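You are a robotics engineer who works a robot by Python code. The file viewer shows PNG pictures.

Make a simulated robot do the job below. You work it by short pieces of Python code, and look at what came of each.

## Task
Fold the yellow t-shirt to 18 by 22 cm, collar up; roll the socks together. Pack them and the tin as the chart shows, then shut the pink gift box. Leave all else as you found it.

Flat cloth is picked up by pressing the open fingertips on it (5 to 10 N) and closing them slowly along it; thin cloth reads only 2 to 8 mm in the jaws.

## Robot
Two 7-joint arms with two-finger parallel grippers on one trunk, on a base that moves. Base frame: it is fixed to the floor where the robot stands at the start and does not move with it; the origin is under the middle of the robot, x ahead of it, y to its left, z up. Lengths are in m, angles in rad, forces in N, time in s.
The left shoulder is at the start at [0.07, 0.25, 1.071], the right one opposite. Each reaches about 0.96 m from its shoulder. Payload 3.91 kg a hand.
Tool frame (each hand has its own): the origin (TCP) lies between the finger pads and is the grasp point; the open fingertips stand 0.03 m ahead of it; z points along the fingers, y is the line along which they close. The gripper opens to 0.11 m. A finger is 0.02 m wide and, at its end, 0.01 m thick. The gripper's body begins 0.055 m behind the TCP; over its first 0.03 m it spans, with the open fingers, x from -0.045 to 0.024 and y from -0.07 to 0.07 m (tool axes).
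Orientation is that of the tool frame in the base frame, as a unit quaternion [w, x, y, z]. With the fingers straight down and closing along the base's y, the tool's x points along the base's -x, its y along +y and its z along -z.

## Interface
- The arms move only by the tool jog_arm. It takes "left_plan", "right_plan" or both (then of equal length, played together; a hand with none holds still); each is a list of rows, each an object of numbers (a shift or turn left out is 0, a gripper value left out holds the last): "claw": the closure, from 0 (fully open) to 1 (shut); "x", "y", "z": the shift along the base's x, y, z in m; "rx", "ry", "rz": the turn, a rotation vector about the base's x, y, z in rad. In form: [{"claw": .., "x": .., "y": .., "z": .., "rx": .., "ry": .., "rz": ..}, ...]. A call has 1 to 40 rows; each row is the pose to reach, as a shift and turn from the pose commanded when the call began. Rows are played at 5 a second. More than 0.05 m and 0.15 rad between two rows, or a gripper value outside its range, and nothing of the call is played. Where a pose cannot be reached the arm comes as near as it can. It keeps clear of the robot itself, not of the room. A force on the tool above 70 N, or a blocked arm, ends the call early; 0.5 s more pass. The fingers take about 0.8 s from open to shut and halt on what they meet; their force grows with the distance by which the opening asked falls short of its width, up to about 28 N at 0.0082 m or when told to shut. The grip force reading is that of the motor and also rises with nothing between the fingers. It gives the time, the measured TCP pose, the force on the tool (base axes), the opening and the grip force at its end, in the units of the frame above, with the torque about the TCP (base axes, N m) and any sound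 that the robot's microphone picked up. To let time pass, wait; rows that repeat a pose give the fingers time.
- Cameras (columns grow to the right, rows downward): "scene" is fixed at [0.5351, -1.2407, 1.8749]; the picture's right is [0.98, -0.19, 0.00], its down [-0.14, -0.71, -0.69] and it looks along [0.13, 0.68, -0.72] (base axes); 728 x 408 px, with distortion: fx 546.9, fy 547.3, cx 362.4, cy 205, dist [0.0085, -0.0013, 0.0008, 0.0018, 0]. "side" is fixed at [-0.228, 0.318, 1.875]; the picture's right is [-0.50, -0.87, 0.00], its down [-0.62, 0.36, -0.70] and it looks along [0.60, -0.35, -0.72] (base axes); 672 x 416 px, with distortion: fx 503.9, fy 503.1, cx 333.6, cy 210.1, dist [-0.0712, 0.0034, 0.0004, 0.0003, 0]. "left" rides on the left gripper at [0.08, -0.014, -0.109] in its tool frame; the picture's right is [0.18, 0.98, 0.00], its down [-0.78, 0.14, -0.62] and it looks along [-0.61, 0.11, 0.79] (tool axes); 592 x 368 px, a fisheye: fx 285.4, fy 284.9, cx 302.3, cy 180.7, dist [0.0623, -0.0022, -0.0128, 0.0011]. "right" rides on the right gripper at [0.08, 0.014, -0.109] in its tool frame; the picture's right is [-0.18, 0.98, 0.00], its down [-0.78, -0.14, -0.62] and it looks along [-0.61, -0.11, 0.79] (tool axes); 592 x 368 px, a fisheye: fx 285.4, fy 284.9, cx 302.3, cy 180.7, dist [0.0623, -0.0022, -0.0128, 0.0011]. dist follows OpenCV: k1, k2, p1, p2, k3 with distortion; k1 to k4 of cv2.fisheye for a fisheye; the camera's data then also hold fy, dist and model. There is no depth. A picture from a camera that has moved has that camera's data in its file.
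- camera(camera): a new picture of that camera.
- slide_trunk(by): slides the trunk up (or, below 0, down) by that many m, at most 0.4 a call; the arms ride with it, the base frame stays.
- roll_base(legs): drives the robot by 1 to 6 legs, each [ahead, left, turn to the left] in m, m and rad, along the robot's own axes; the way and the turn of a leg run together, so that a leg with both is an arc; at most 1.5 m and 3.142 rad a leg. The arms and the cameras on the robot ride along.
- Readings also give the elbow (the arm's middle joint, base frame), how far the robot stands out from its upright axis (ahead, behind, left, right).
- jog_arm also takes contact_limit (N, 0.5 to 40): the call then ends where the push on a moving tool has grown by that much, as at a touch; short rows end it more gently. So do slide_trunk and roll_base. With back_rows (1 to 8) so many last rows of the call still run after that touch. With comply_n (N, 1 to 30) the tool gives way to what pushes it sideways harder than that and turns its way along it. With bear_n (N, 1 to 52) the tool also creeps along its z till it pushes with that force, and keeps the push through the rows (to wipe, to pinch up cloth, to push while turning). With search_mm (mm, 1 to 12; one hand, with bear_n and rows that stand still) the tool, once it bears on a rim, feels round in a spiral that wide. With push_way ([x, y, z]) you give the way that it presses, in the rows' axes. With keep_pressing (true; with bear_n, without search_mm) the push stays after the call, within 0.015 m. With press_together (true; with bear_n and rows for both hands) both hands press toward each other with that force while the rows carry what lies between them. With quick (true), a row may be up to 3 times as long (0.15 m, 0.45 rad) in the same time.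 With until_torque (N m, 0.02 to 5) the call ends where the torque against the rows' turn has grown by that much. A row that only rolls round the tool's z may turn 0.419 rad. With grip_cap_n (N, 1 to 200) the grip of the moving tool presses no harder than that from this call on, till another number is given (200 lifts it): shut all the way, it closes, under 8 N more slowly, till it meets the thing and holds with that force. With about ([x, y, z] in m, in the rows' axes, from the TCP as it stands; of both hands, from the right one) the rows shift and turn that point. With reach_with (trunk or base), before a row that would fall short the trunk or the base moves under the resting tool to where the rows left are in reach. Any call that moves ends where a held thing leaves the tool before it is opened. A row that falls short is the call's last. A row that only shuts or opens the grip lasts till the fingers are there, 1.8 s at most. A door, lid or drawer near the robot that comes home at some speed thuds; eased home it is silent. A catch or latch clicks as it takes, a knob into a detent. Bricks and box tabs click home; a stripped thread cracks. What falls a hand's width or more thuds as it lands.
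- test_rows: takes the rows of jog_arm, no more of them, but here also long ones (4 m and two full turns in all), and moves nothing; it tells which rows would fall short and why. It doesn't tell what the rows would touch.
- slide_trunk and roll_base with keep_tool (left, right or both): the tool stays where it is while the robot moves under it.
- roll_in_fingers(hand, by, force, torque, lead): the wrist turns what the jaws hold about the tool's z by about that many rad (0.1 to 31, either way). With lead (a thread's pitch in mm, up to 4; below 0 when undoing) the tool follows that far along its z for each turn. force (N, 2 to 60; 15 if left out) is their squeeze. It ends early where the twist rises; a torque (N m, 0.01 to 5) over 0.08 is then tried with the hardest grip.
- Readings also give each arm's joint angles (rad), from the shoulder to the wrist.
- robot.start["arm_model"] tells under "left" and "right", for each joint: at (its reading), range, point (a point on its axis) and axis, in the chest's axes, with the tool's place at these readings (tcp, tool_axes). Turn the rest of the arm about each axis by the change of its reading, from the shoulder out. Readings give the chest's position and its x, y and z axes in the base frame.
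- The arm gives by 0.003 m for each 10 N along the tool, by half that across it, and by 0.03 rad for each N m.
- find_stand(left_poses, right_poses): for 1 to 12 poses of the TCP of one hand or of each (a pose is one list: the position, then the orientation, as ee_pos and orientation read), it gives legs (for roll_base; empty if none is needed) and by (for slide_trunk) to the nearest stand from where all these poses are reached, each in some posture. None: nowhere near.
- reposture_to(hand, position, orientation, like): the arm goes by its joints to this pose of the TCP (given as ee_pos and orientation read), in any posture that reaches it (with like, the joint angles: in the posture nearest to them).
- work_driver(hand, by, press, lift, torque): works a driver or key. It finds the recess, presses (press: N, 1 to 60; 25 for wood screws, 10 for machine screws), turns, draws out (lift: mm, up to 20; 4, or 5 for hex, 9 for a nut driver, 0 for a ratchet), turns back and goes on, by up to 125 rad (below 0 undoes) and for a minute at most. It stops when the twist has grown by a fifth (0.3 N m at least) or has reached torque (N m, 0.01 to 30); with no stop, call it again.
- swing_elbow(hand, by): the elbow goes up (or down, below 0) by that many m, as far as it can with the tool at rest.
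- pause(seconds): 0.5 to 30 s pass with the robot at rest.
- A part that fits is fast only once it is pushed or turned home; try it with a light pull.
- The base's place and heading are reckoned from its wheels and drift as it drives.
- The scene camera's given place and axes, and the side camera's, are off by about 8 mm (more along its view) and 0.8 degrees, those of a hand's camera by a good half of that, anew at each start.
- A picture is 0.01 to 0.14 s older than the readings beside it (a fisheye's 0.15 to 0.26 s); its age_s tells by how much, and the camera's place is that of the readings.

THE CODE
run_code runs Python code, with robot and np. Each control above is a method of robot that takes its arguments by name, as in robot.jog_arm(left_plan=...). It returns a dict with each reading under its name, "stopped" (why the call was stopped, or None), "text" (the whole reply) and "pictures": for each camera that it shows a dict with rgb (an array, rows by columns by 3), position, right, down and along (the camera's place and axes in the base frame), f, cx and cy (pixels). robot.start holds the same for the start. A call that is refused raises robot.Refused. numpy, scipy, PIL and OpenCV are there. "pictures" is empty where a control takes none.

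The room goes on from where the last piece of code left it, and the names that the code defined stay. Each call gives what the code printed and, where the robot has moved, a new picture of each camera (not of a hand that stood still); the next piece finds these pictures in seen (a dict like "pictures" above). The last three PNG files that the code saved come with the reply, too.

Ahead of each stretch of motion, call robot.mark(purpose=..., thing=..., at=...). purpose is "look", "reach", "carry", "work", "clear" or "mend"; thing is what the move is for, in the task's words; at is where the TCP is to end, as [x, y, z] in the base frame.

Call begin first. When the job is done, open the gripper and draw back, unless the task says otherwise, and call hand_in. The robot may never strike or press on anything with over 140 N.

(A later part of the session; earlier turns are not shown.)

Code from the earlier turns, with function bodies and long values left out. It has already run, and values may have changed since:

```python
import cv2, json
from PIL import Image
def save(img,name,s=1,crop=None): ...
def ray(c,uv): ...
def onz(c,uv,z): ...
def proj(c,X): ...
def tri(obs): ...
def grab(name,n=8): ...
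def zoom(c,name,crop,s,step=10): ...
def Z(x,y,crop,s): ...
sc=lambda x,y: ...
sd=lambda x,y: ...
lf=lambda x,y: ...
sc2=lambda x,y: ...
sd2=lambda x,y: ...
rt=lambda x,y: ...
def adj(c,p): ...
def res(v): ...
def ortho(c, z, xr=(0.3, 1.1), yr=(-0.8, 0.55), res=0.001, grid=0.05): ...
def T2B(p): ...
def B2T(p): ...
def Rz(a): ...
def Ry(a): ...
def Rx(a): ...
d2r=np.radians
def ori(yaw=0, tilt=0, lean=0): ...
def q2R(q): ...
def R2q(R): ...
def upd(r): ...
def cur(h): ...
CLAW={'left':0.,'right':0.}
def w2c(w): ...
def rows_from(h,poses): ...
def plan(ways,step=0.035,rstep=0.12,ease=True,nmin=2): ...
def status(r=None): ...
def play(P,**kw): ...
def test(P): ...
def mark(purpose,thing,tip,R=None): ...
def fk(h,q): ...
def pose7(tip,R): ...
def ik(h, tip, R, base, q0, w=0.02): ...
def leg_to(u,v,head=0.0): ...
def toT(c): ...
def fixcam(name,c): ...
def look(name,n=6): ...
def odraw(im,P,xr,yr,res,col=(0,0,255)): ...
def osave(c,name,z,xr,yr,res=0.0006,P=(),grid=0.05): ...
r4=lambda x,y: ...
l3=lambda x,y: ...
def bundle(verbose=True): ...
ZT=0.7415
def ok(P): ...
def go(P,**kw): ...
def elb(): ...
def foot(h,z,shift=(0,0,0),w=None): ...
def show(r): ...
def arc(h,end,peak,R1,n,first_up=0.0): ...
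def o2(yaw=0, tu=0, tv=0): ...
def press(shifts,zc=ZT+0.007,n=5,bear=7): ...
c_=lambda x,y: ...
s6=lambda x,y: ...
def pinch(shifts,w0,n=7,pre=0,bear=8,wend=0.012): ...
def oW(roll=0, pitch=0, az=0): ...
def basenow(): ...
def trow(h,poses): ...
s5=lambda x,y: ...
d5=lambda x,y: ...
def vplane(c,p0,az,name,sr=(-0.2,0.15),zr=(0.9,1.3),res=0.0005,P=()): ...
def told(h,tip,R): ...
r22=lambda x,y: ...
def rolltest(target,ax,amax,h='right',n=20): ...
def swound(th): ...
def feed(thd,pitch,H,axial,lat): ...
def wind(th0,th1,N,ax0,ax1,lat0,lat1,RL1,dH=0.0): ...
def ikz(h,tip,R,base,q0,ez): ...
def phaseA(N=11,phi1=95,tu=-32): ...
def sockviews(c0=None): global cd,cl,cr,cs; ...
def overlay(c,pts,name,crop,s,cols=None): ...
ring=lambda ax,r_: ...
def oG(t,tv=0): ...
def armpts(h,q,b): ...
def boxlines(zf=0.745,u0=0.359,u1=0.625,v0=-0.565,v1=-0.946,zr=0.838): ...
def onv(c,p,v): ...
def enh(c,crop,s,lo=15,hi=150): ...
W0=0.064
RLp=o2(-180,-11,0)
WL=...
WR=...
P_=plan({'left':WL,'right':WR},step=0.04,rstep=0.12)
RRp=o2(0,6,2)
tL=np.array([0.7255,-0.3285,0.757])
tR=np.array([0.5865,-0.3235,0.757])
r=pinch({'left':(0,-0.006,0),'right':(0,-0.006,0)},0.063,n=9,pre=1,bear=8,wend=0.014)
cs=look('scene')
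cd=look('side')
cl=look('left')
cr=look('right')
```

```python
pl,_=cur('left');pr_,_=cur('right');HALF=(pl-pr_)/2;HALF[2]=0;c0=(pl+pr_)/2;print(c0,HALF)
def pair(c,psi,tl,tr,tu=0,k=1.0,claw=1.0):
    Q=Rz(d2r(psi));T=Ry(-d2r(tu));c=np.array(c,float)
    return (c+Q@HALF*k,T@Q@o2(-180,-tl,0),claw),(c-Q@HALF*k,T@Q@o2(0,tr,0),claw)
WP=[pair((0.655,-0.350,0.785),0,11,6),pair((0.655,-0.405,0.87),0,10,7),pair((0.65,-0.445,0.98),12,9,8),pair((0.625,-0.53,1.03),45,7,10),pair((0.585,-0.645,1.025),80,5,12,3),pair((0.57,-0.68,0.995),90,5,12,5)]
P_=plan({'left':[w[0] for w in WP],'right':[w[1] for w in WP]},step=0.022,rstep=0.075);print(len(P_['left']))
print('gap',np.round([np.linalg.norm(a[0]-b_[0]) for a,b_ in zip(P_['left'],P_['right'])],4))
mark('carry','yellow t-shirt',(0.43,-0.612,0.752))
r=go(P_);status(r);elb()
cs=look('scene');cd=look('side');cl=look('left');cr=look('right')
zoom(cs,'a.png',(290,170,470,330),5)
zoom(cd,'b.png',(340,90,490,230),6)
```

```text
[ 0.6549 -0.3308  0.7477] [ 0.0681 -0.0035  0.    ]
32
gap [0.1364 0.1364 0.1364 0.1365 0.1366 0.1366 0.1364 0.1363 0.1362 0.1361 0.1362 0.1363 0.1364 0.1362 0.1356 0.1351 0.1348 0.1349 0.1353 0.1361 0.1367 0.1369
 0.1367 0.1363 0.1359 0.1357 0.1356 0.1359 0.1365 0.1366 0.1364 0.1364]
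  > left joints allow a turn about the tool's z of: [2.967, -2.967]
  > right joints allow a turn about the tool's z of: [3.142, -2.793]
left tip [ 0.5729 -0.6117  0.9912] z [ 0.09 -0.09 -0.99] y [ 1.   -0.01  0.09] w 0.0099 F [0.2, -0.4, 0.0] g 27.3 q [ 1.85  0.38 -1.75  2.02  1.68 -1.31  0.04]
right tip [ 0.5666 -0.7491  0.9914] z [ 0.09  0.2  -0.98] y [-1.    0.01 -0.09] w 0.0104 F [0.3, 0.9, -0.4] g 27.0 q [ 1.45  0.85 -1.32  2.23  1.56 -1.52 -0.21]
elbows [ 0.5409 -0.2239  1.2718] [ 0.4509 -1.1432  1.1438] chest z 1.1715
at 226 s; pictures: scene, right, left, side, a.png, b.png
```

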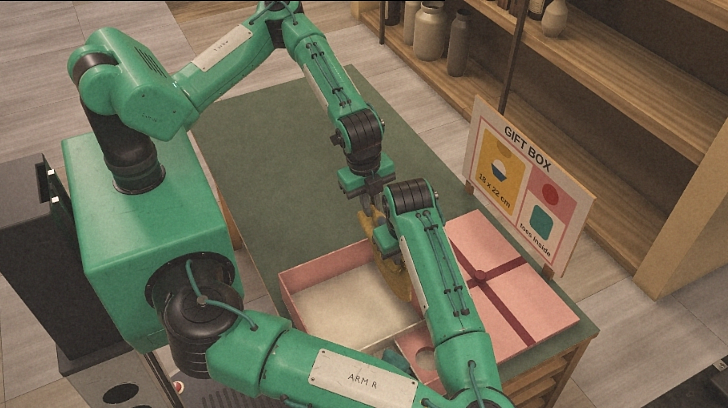

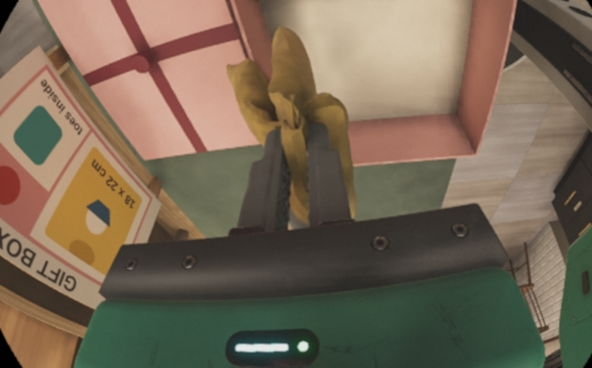

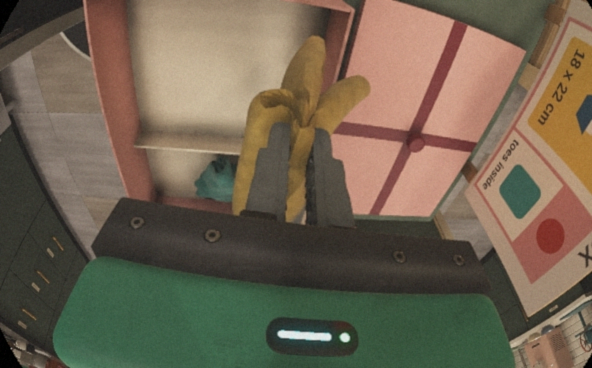

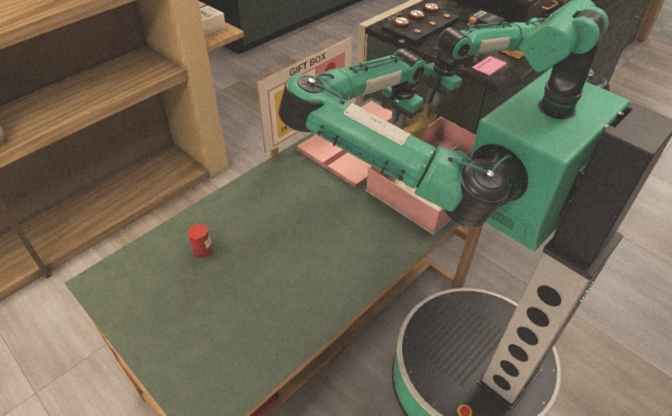

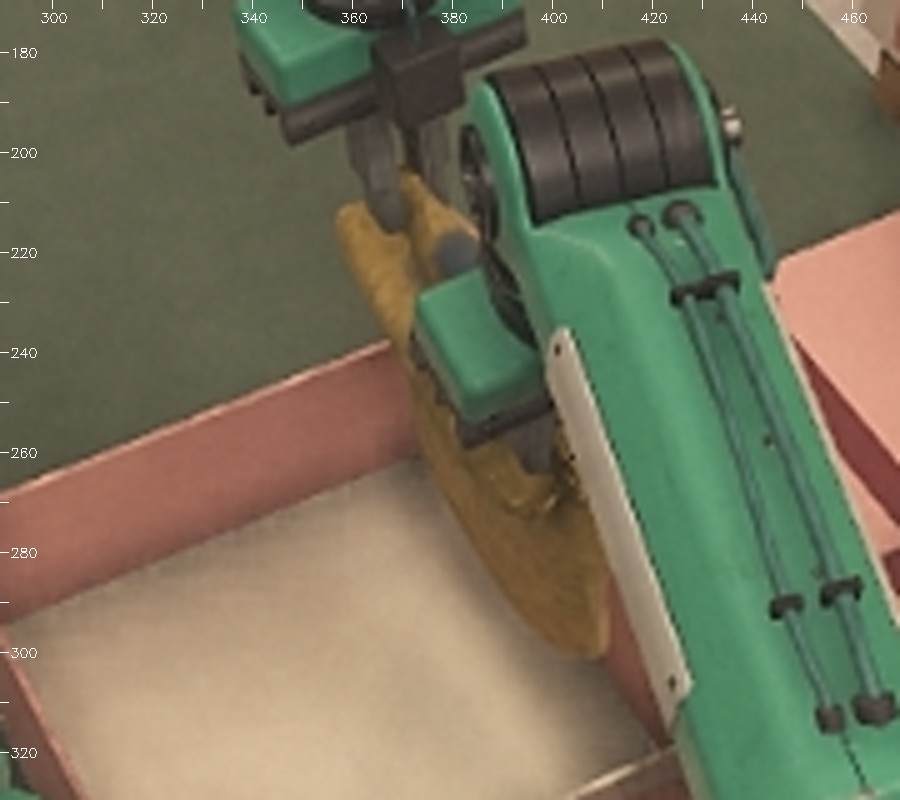

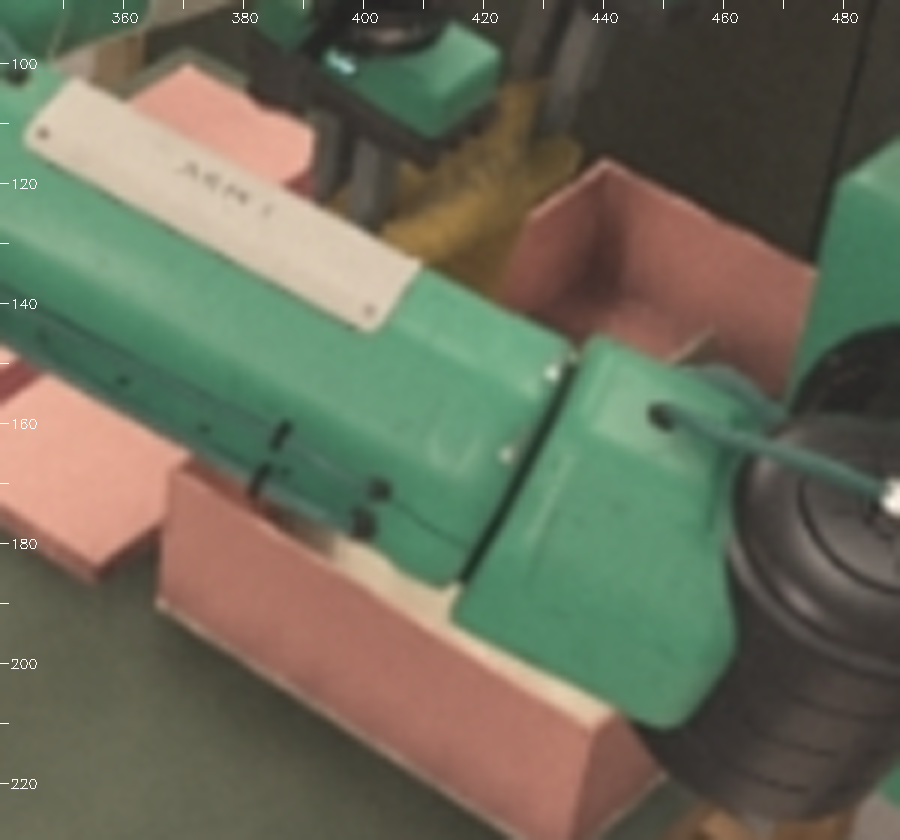

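```python
def onsphere(c,p,ctr,rad):
    o=c['position'];d=np.array(onz(c,p,0.0))-o;d/=np.linalg.norm(d);b_=d@(o-ctr);t=-b_+np.sqrt(b_**2-((o-ctr)@(o-ctr)-rad**2));return o+d*t
pl,_=cur('left');pr_,_=cur('right')
for nm,c,p,ctr in[('L hem',cl,(317,37),pl),('L collar',cl,(368,86),pl),('R hem',cr,(283,28),pr_),('R collar',cr,(229,66),pr_)]:
    print(nm,[np.round(onsphere(c,p,ctr,rd),3).tolist() for rd in(0.13,0.145,0.16)])
print('tri',tri([(cs,(409,301)),(cr,(283,28))]))
Image.fromarray(np.hstack([enh(cl,(200,10,400,230),4,10,190),enh(cr,(190,10,390,230),4,10,190)])).save('a.png')
```

```text
L hem [[0.595, -0.586, 0.866], [0.597, -0.59, 0.85], [0.6, -0.594, 0.835]]
L collar [[0.648, -0.618, 0.885], [0.654, -0.623, 0.871], [0.659, -0.629, 0.858]]
R hem [[0.584, -0.771, 0.864], [0.587, -0.765, 0.849], [0.59, -0.76, 0.834]]
R collar [[0.637, -0.752, 0.882], [0.643, -0.746, 0.868], [0.648, -0.739, 0.854]]
tri (array([ 0.5926, -0.7595,  0.8269]), array([0.0022, 0.0022]))
at 226 s; pictures: a.png
```

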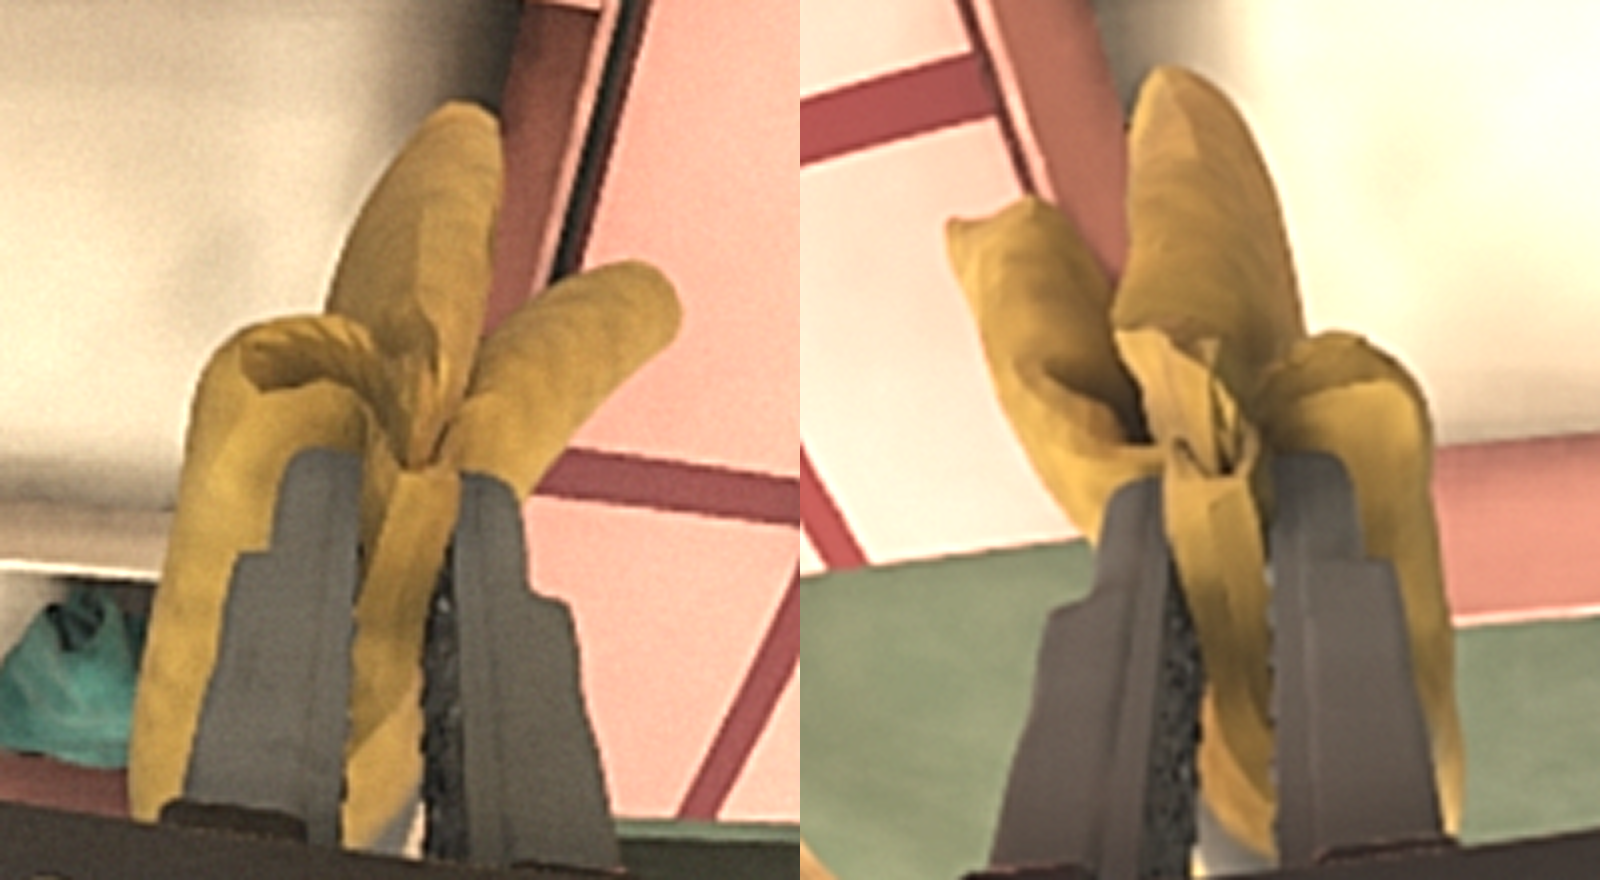

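```python
vc=-0.680
WP=[pair((0.540,vc,0.980),90,5,12,3),pair((0.530,vc,0.940),90,5,12,3),pair((0.545,vc,0.915),90,5,12,5),pair((0.562,vc,0.905),90,5,12,8),pair((0.548,vc,0.882),90,5,12,10),pair((0.508,vc,0.833),90,5,11,8),pair((0.472,vc,0.787),90,4,11,2),pair((0.454,vc,0.760),90,4,10,-2)]
P_=plan({'left':[w[0] for w in WP],'right':[w[1] for w in WP]},step=0.014,rstep=0.06);print(len(P_['left']))
mark('carry','yellow t-shirt',WP[-1][0][0])
r=go(P_);status(r);elb()
cs=look('scene');cd=look('side');cl=look('left');cr=look('right')
zoom(cs,'a.png',(270,220,450,380),5)
Image.fromarray(cv2.resize(np.hstack([cl['rgb'][:280,130:560],cr['rgb'][:280,30:460]]),None,fx=2,fy=2,interpolation=cv2.INTER_CUBIC)).save('b.png')
```

```text
23
  > left joints allow a turn about the tool's z of: [3.665, -3.142]
  > right joints allow a turn about the tool's z of: [3.665, -3.316]
left tip [ 0.4578 -0.6122  0.7606] z [-0.03 -0.07 -1.  ] y [ 1.    0.   -0.03] w 0.0096 F [0.8, 0.3, 3.4] g 26.8 q [ 1.48  0.26 -2.06  2.09  1.22 -1.11  0.36]
right tip [ 0.4512 -0.7485  0.7604] z [-0.03  0.17 -0.98] y [-1.   -0.    0.03] w 0.0104 F [1.0, 0.7, 2.6] g 26.0 q [ 1.02  0.87 -1.63  2.31  1.03 -1.3  -0.1 ]
elbows [ 0.5645 -0.2698  1.1271] [ 0.4074 -1.1466  1.0281] chest z 1.1733
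at 231 s; pictures: scene, right, left, side, a.png, b.png
```

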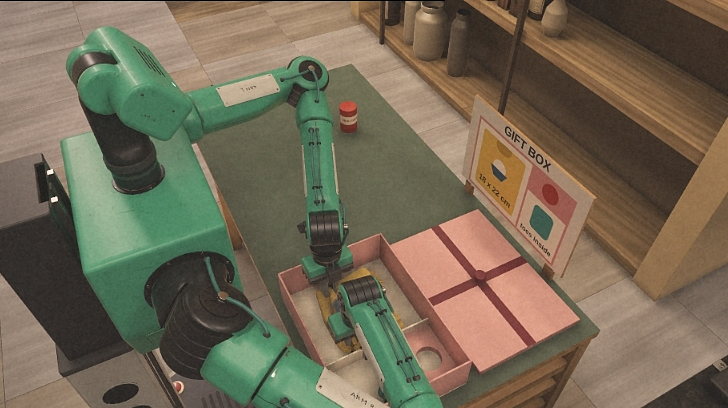

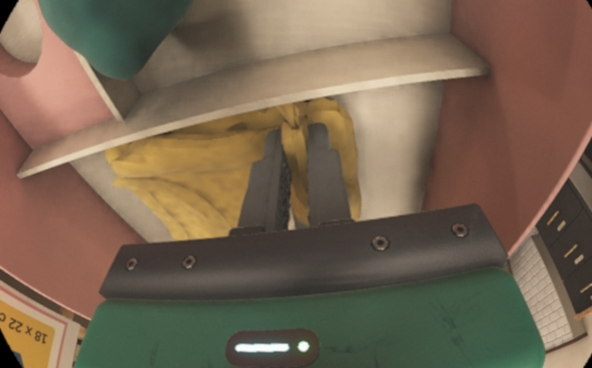

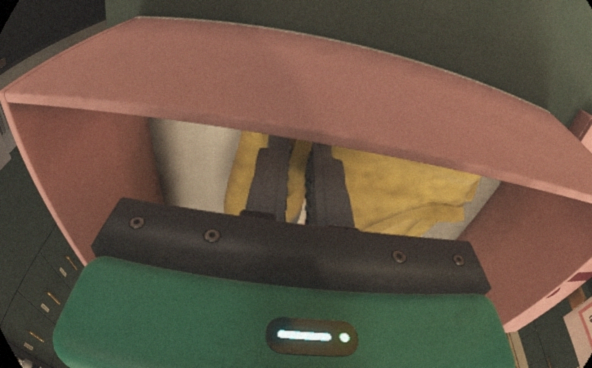

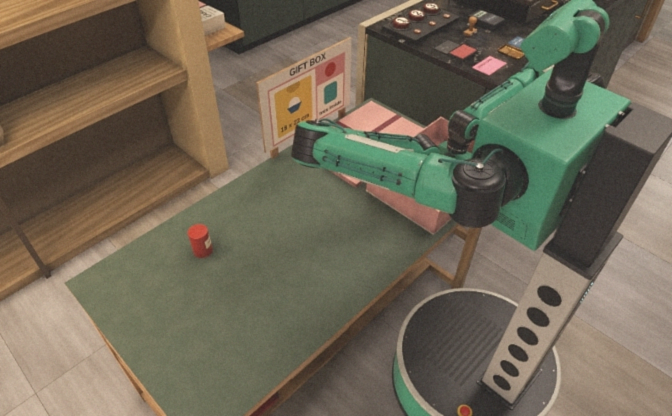

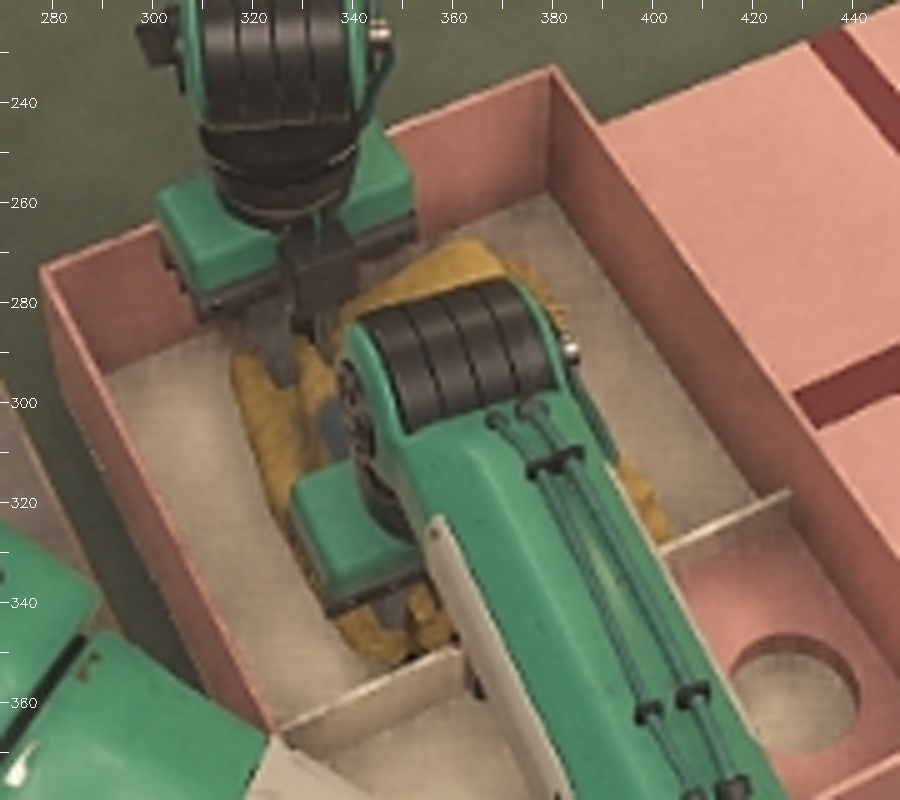

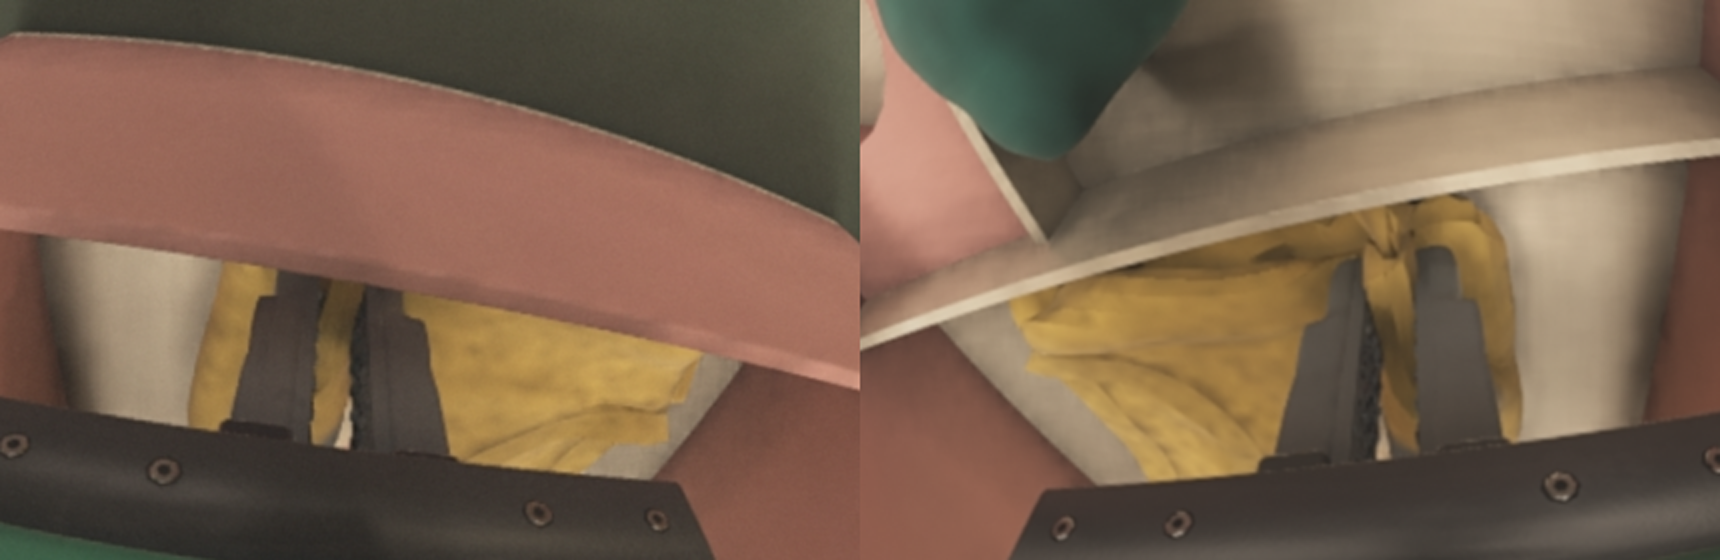

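```python
P_={}
for h in('left','right'):
    p,R=cur(h);R1_=Ry(-d2r(1.5))@R;L=[(p,R,1.0)]
    n=9
    for i in range(1,n+1):
        f=i/n;L.append((p+np.array([-0.013*f,0,0]),R1_,w2c(0.012+(0.068-0.012)*f)))
    L.append(L[-1]);P_[h]=L
mark('work','yellow t-shirt',P_['left'][-1][0])
r=play(P_,bear_n=5);show(r);status(r)
cs=look('scene');cd=look('side');cl=look('left');cr=look('right')
zoom(cs,'a.png',(270,220,450,380),5)
Image.fromarray(cv2.resize(np.hstack([cl['rgb'][:280,130:560],cr['rgb'][:280,30:460]]),None,fx=2,fy=2,interpolation=cv2.INTER_CUBIC)).save('b.png')
```

```text
left tip [ 0.4447 -0.6128  0.7557] z [-0.   -0.07 -1.  ] y [ 1.  0. -0.] w 0.0676 F [0.5, 0.4, 1.1] g 0.0 q [ 1.46  0.24 -2.07  2.12  1.15 -1.13  0.43]
right tip [ 0.4373 -0.7477  0.7566] z [-0.    0.18 -0.98] y [-1. -0.  0.] w 0.0684 F [0.9, 0.0, 1.2] g 0.4 q [ 0.99  0.87 -1.64  2.35  0.95 -1.3  -0.06]
at 234 s; pictures: scene, right, left, side, a.png, b.png
```

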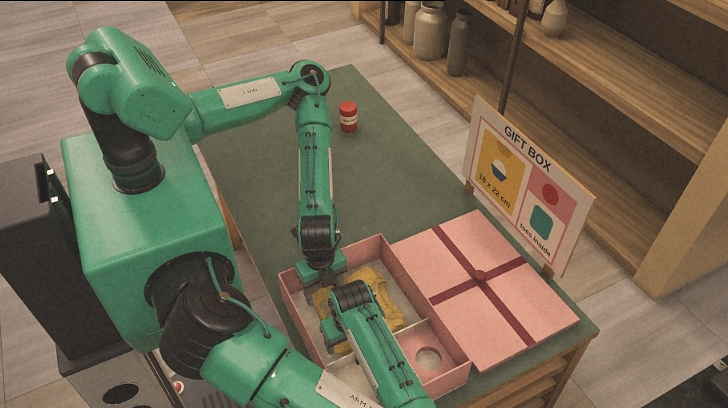

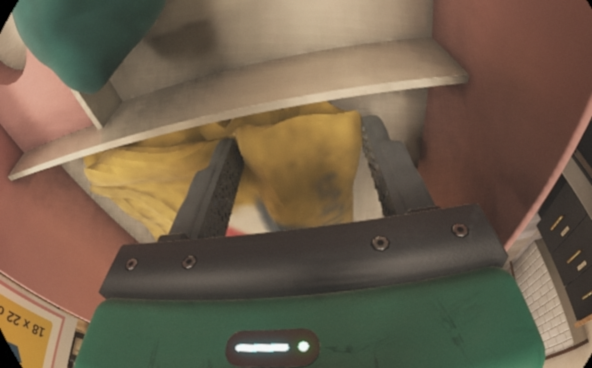

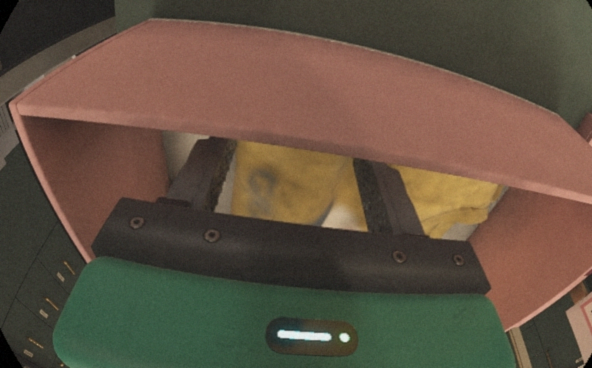

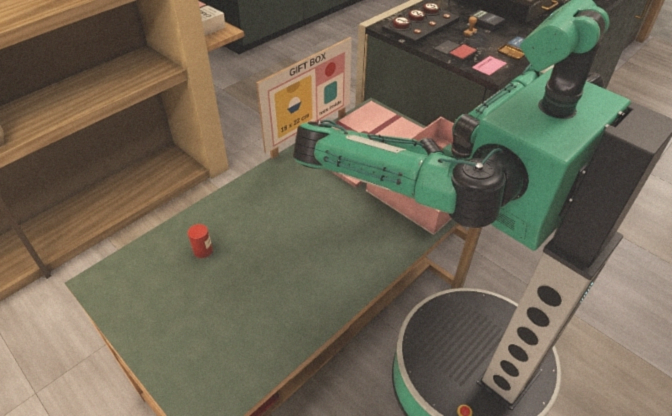

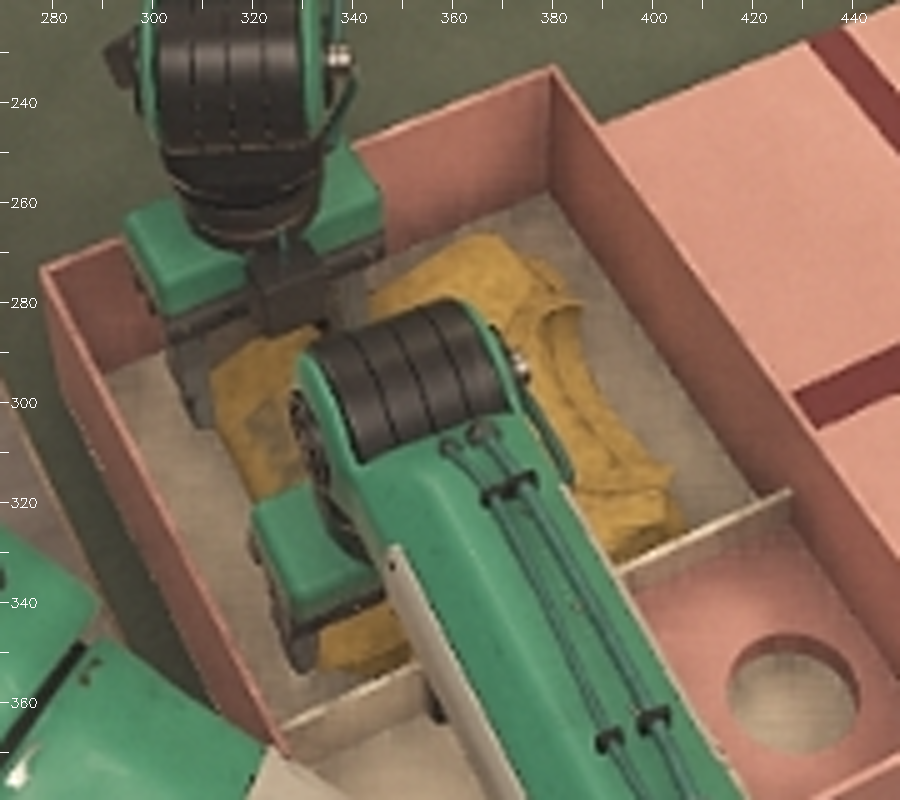

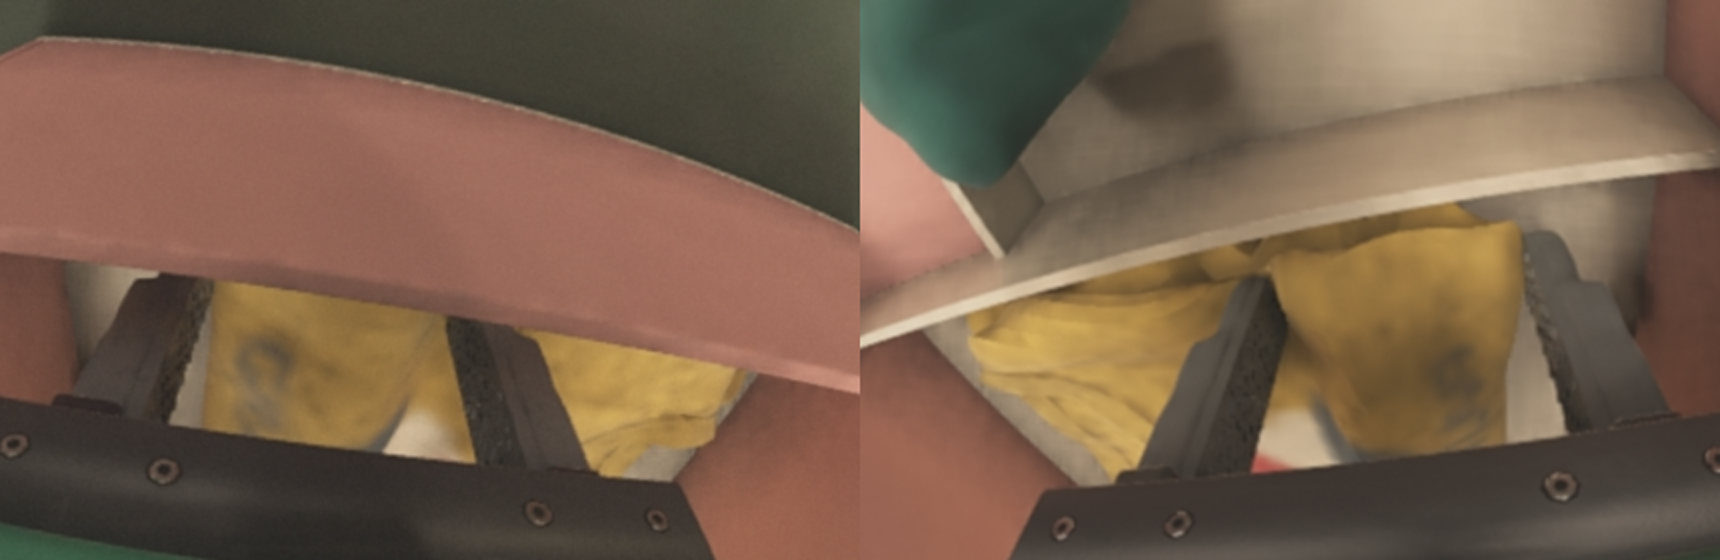

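```python
W={}
for h in('left','right'):
    p,R=cur(h);W[h]=[(p+np.array([-0.001,0,0.025]),R,None),(p+np.array([0.008,0,0.055]),R,None)]
mark('mend','yellow t-shirt',W['left'][-1][0])
r=go(plan(W,step=0.018));status(r)
cs=look('scene');cd=look('side');cl=look('left');cr=look('right')
osave(cr,'a.png',0.762,(0.36,0.64),(-0.81,-0.55),0.0004,grid=0.02,P=foot('right',0.755)+foot('left',0.755))
osave(cl,'b.png',0.762,(0.36,0.64),(-0.81,-0.55),0.0004,grid=0.02,P=foot('right',0.755)+foot('left',0.755))
osave(cs,'c.png',0.762,(0.36,0.64),(-0.81,-0.55),0.0004,grid=0.02,P=foot('right',0.755)+foot('left',0.755))
```

```text
> left joints allow a turn about the tool's z of: [3.491, -2.967]
  > right joints allow a turn about the tool's z of: [3.491, -3.316]
left tip [ 0.4522 -0.6125  0.8109] z [-0.   -0.07 -1.  ] y [ 1.  0. -0.] w 0.0676 F [-0.1, 0.7, 0.0] g 0.1 q [ 1.55  0.27 -1.98  2.18  1.28 -1.18  0.4 ]
right tip [ 0.4457 -0.7475  0.8108] z [-0.01  0.18 -0.98] y [-1.   -0.    0.01] w 0.0684 F [0.4, 0.1, 0.0] g 0.0 q [ 1.08  0.88 -1.57  2.41  1.09 -1.38 -0.05]
at 236 s; pictures: scene, right, left, side, a.png, b.png, c.png
```

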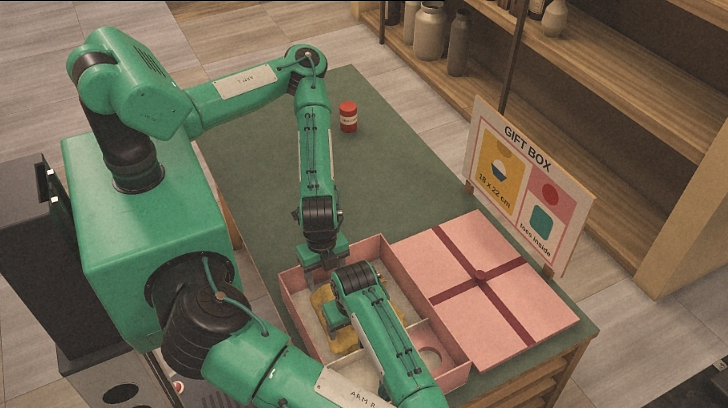

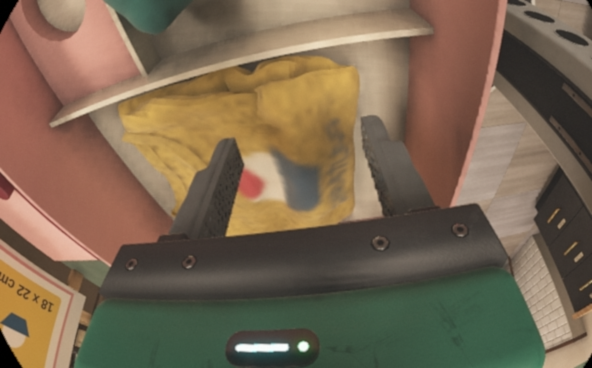

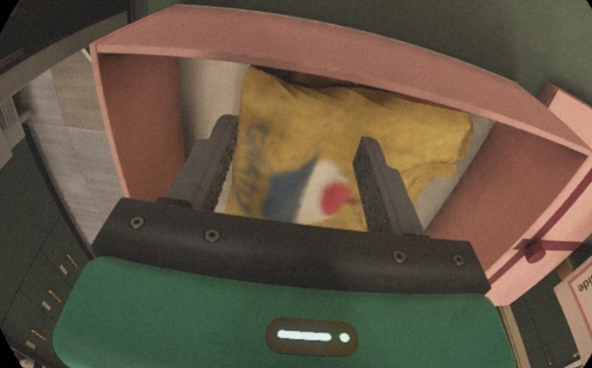

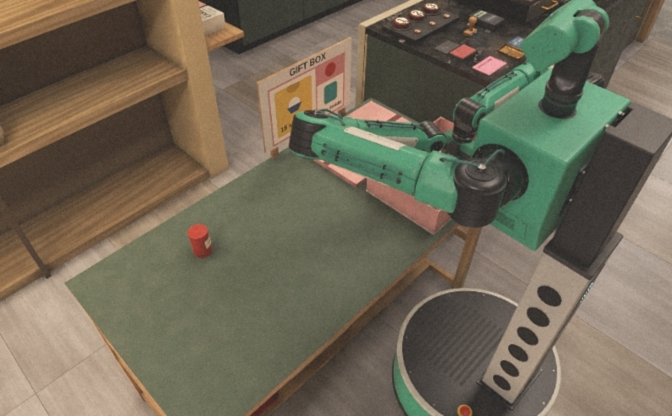

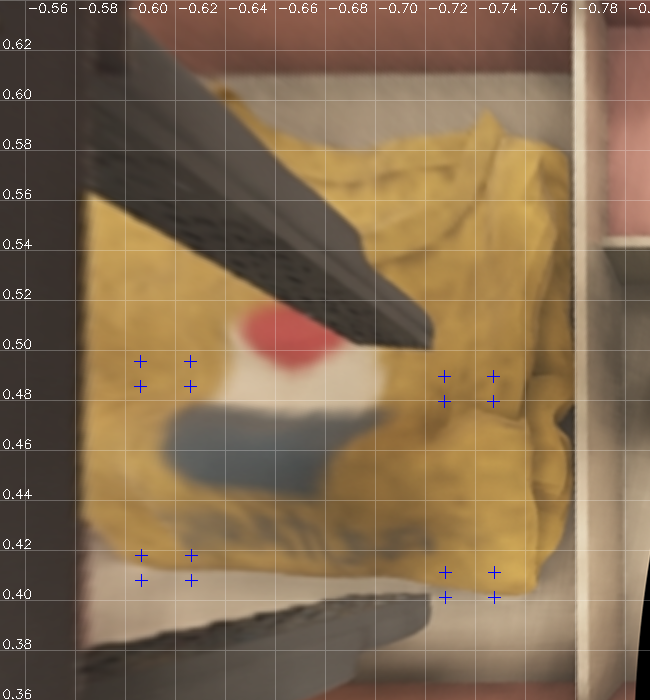

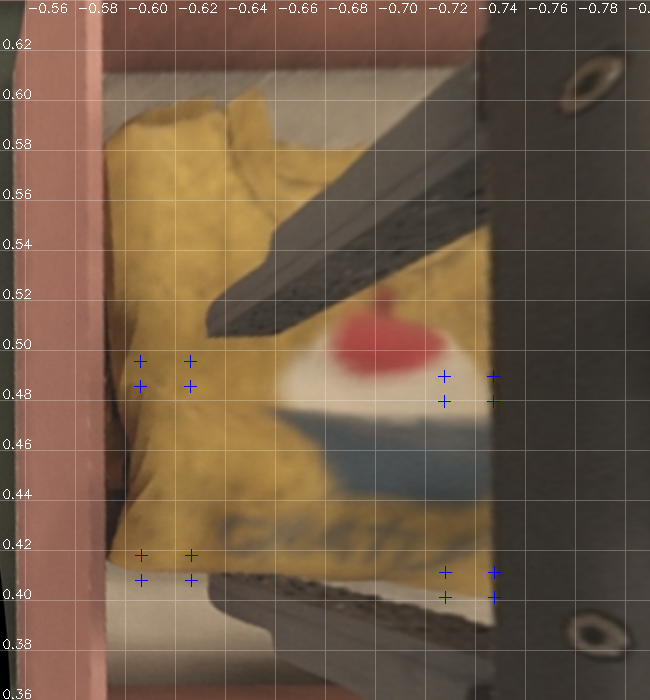

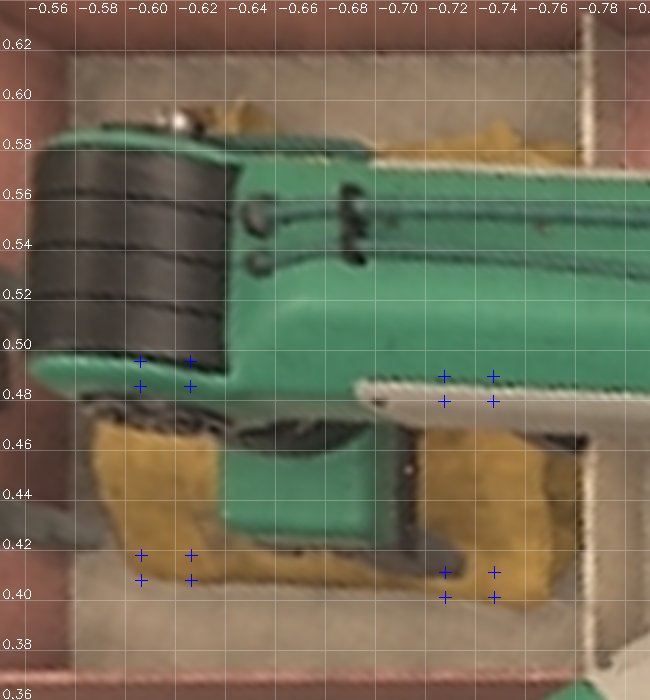

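```python
Rl=cur('left')[1];Rr=cur('right')[1]
tL=np.array([0.4625,-0.614,0.766]);tR=np.array([0.4545,-0.746,0.766])
r=go(plan({'left':[(tL+np.array([0,0,0.026]),Rl,w2c(0.064)),(tL,Rl,None)],'right':[(tR+np.array([0,0,0.026]),Rr,w2c(0.064)),(tR,Rr,None)]},step=0.016))
if r is not None:
    r=press({'left':(0,0,0),'right':(0,0,0)},zc=0.757,n=6,bear=7)
cs=look('scene');cl=look('left');cr=look('right')
Image.fromarray(cv2.resize(np.hstack([cl['rgb'][:280,130:560],cr['rgb'][:280,30:460]]),None,fx=2,fy=2,interpolation=cv2.INTER_CUBIC)).save('b.png')
zoom(cs,'a.png',(270,220,450,380),5)
```

```text
> left joints allow a turn about the tool's z of: [3.665, -3.142]
  > right joints allow a turn about the tool's z of: [3.665, -3.316]
left tip [ 0.4626 -0.6147  0.7526] z [-0.   -0.07 -1.  ] y [ 1.  0. -0.] w 0.0637 F [0.6, 1.5, 5.2] g 0.0 q [ 1.46  0.25 -2.06  2.08  1.18 -1.12  0.37]
right tip [ 0.4541 -0.7441  0.7541] z [-0.    0.18 -0.98] y [-1. -0.  0.] w 0.0642 F [0.3, -1.6, 6.3] g 0.1 q [ 0.99  0.86 -1.61  2.3   0.98 -1.3  -0.09]
at 239 s; pictures: scene, right, left, side, b.png, a.png
```

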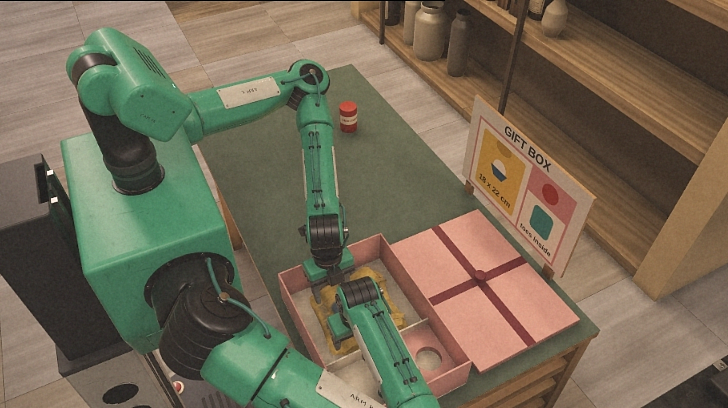

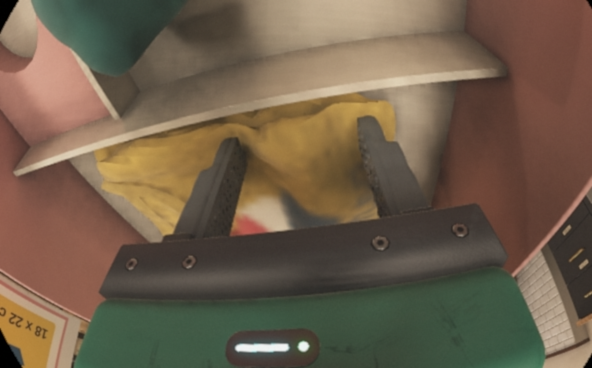

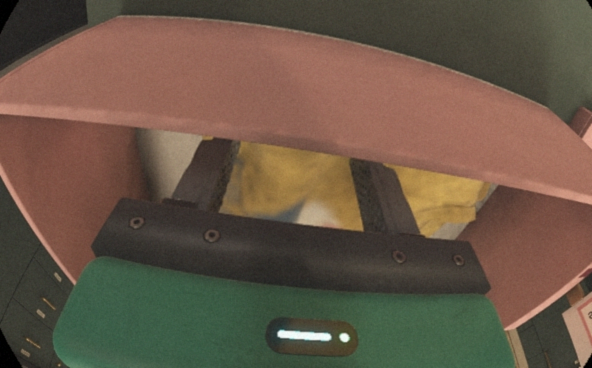

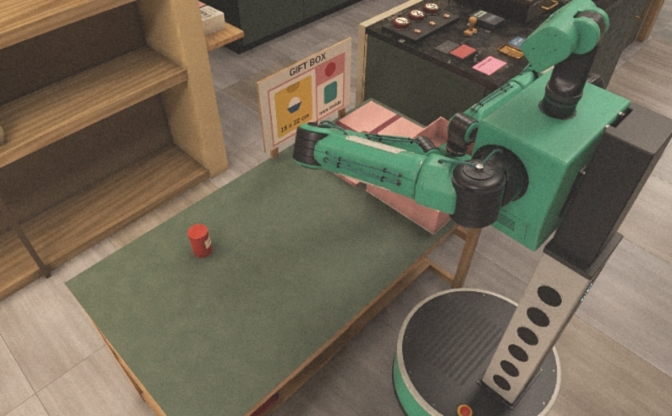

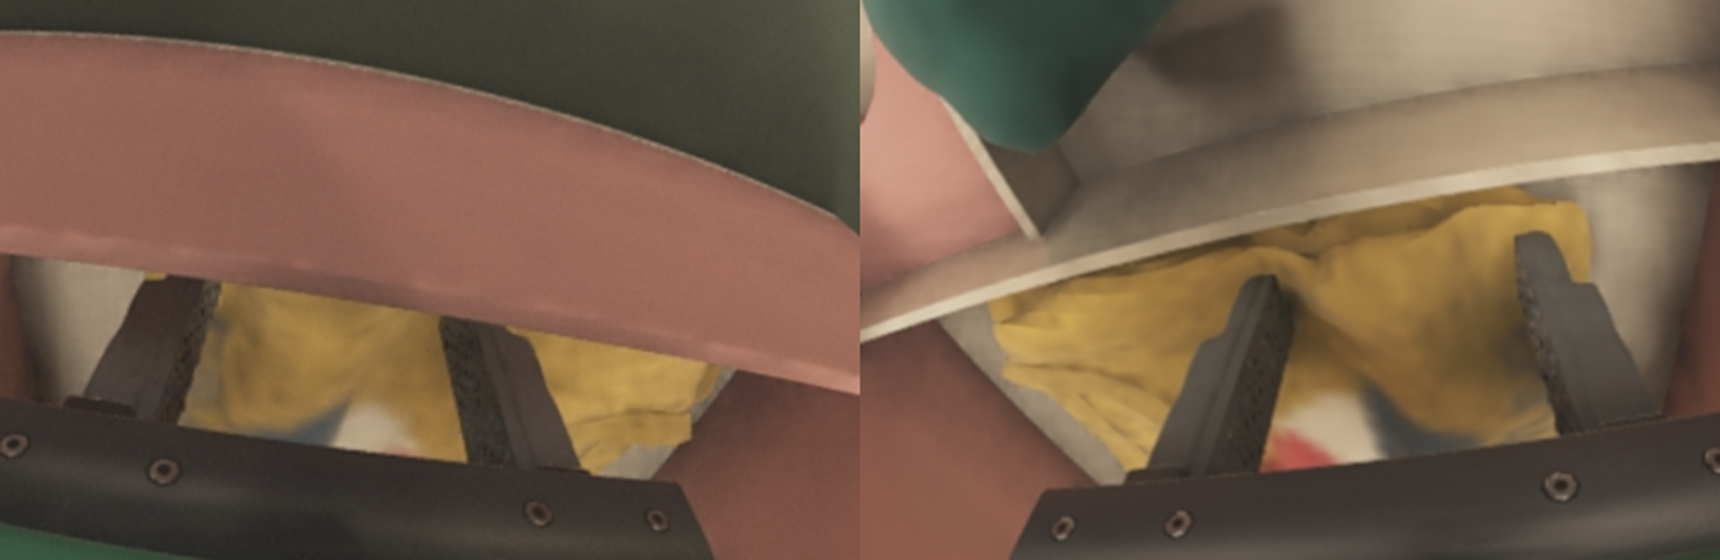

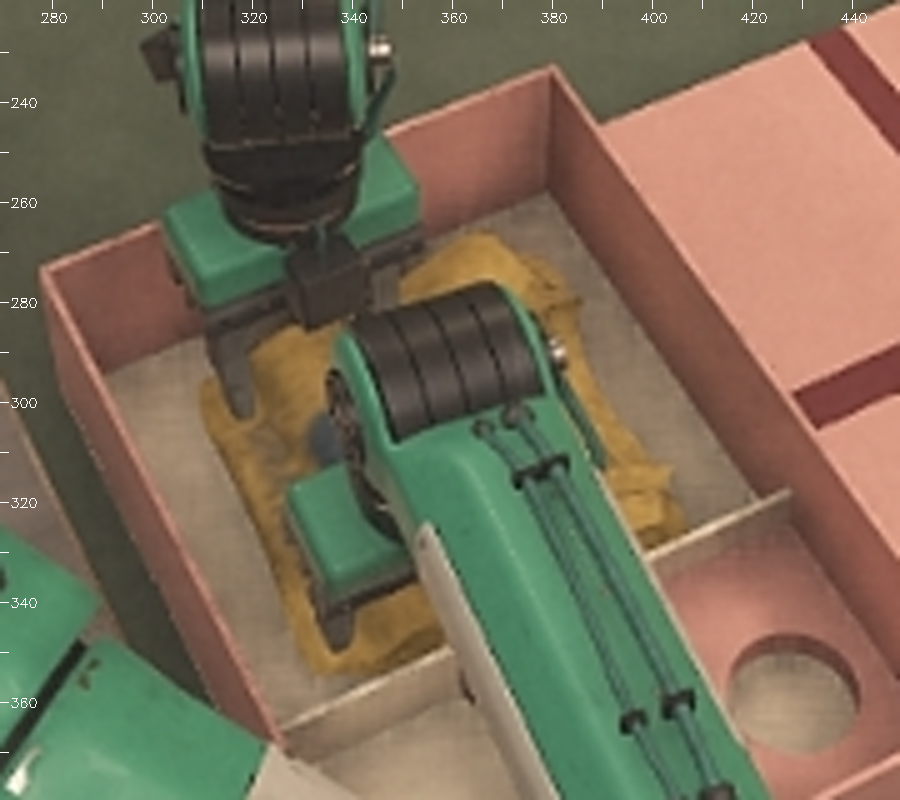

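```python
P_={}
for h in('left','right'):
    p,R=cur(h);L=[(p,R,CLAW[h])]*2;n=7
    for i in range(1,n+1):
        f=i/n;L.append((p+np.array([-0.005*f,0,0]),R,w2c(0.064+0.032*f)))
    L.append(L[-1]);P_[h]=L
mark('mend','yellow t-shirt',P_['left'][-1][0])
r=play(P_,bear_n=7);show(r);status(r)
cs=look('scene');cl=look('left');cr=look('right')
Image.fromarray(cv2.resize(np.hstack([cl['rgb'][:280,100:560],cr['rgb'][:280,30:490]]),None,fx=2,fy=2,interpolation=cv2.INTER_CUBIC)).save('b.png')
osave(cs,'c.png',0.758,(0.35,0.64),(-0.81,-0.55),0.0004,grid=0.02)
```

```text
left tip [ 0.4577 -0.6155  0.7513] z [-0.   -0.06 -1.  ] y [ 1.  0. -0.] w 0.0954 F [-0.5, 0.6, 6.6] g 0.0 q [ 1.46  0.24 -2.06  2.08  1.17 -1.13  0.39]
right tip [ 0.449  -0.7433  0.7528] z [ 0.    0.17 -0.98] y [-1. -0. -0.] w 0.0962 F [-0.1, -0.7, 5.4] g 0.0 q [ 0.98  0.86 -1.62  2.31  0.96 -1.31 -0.08]
at 241 s; pictures: scene, right, left, side, b.png, c.png
```

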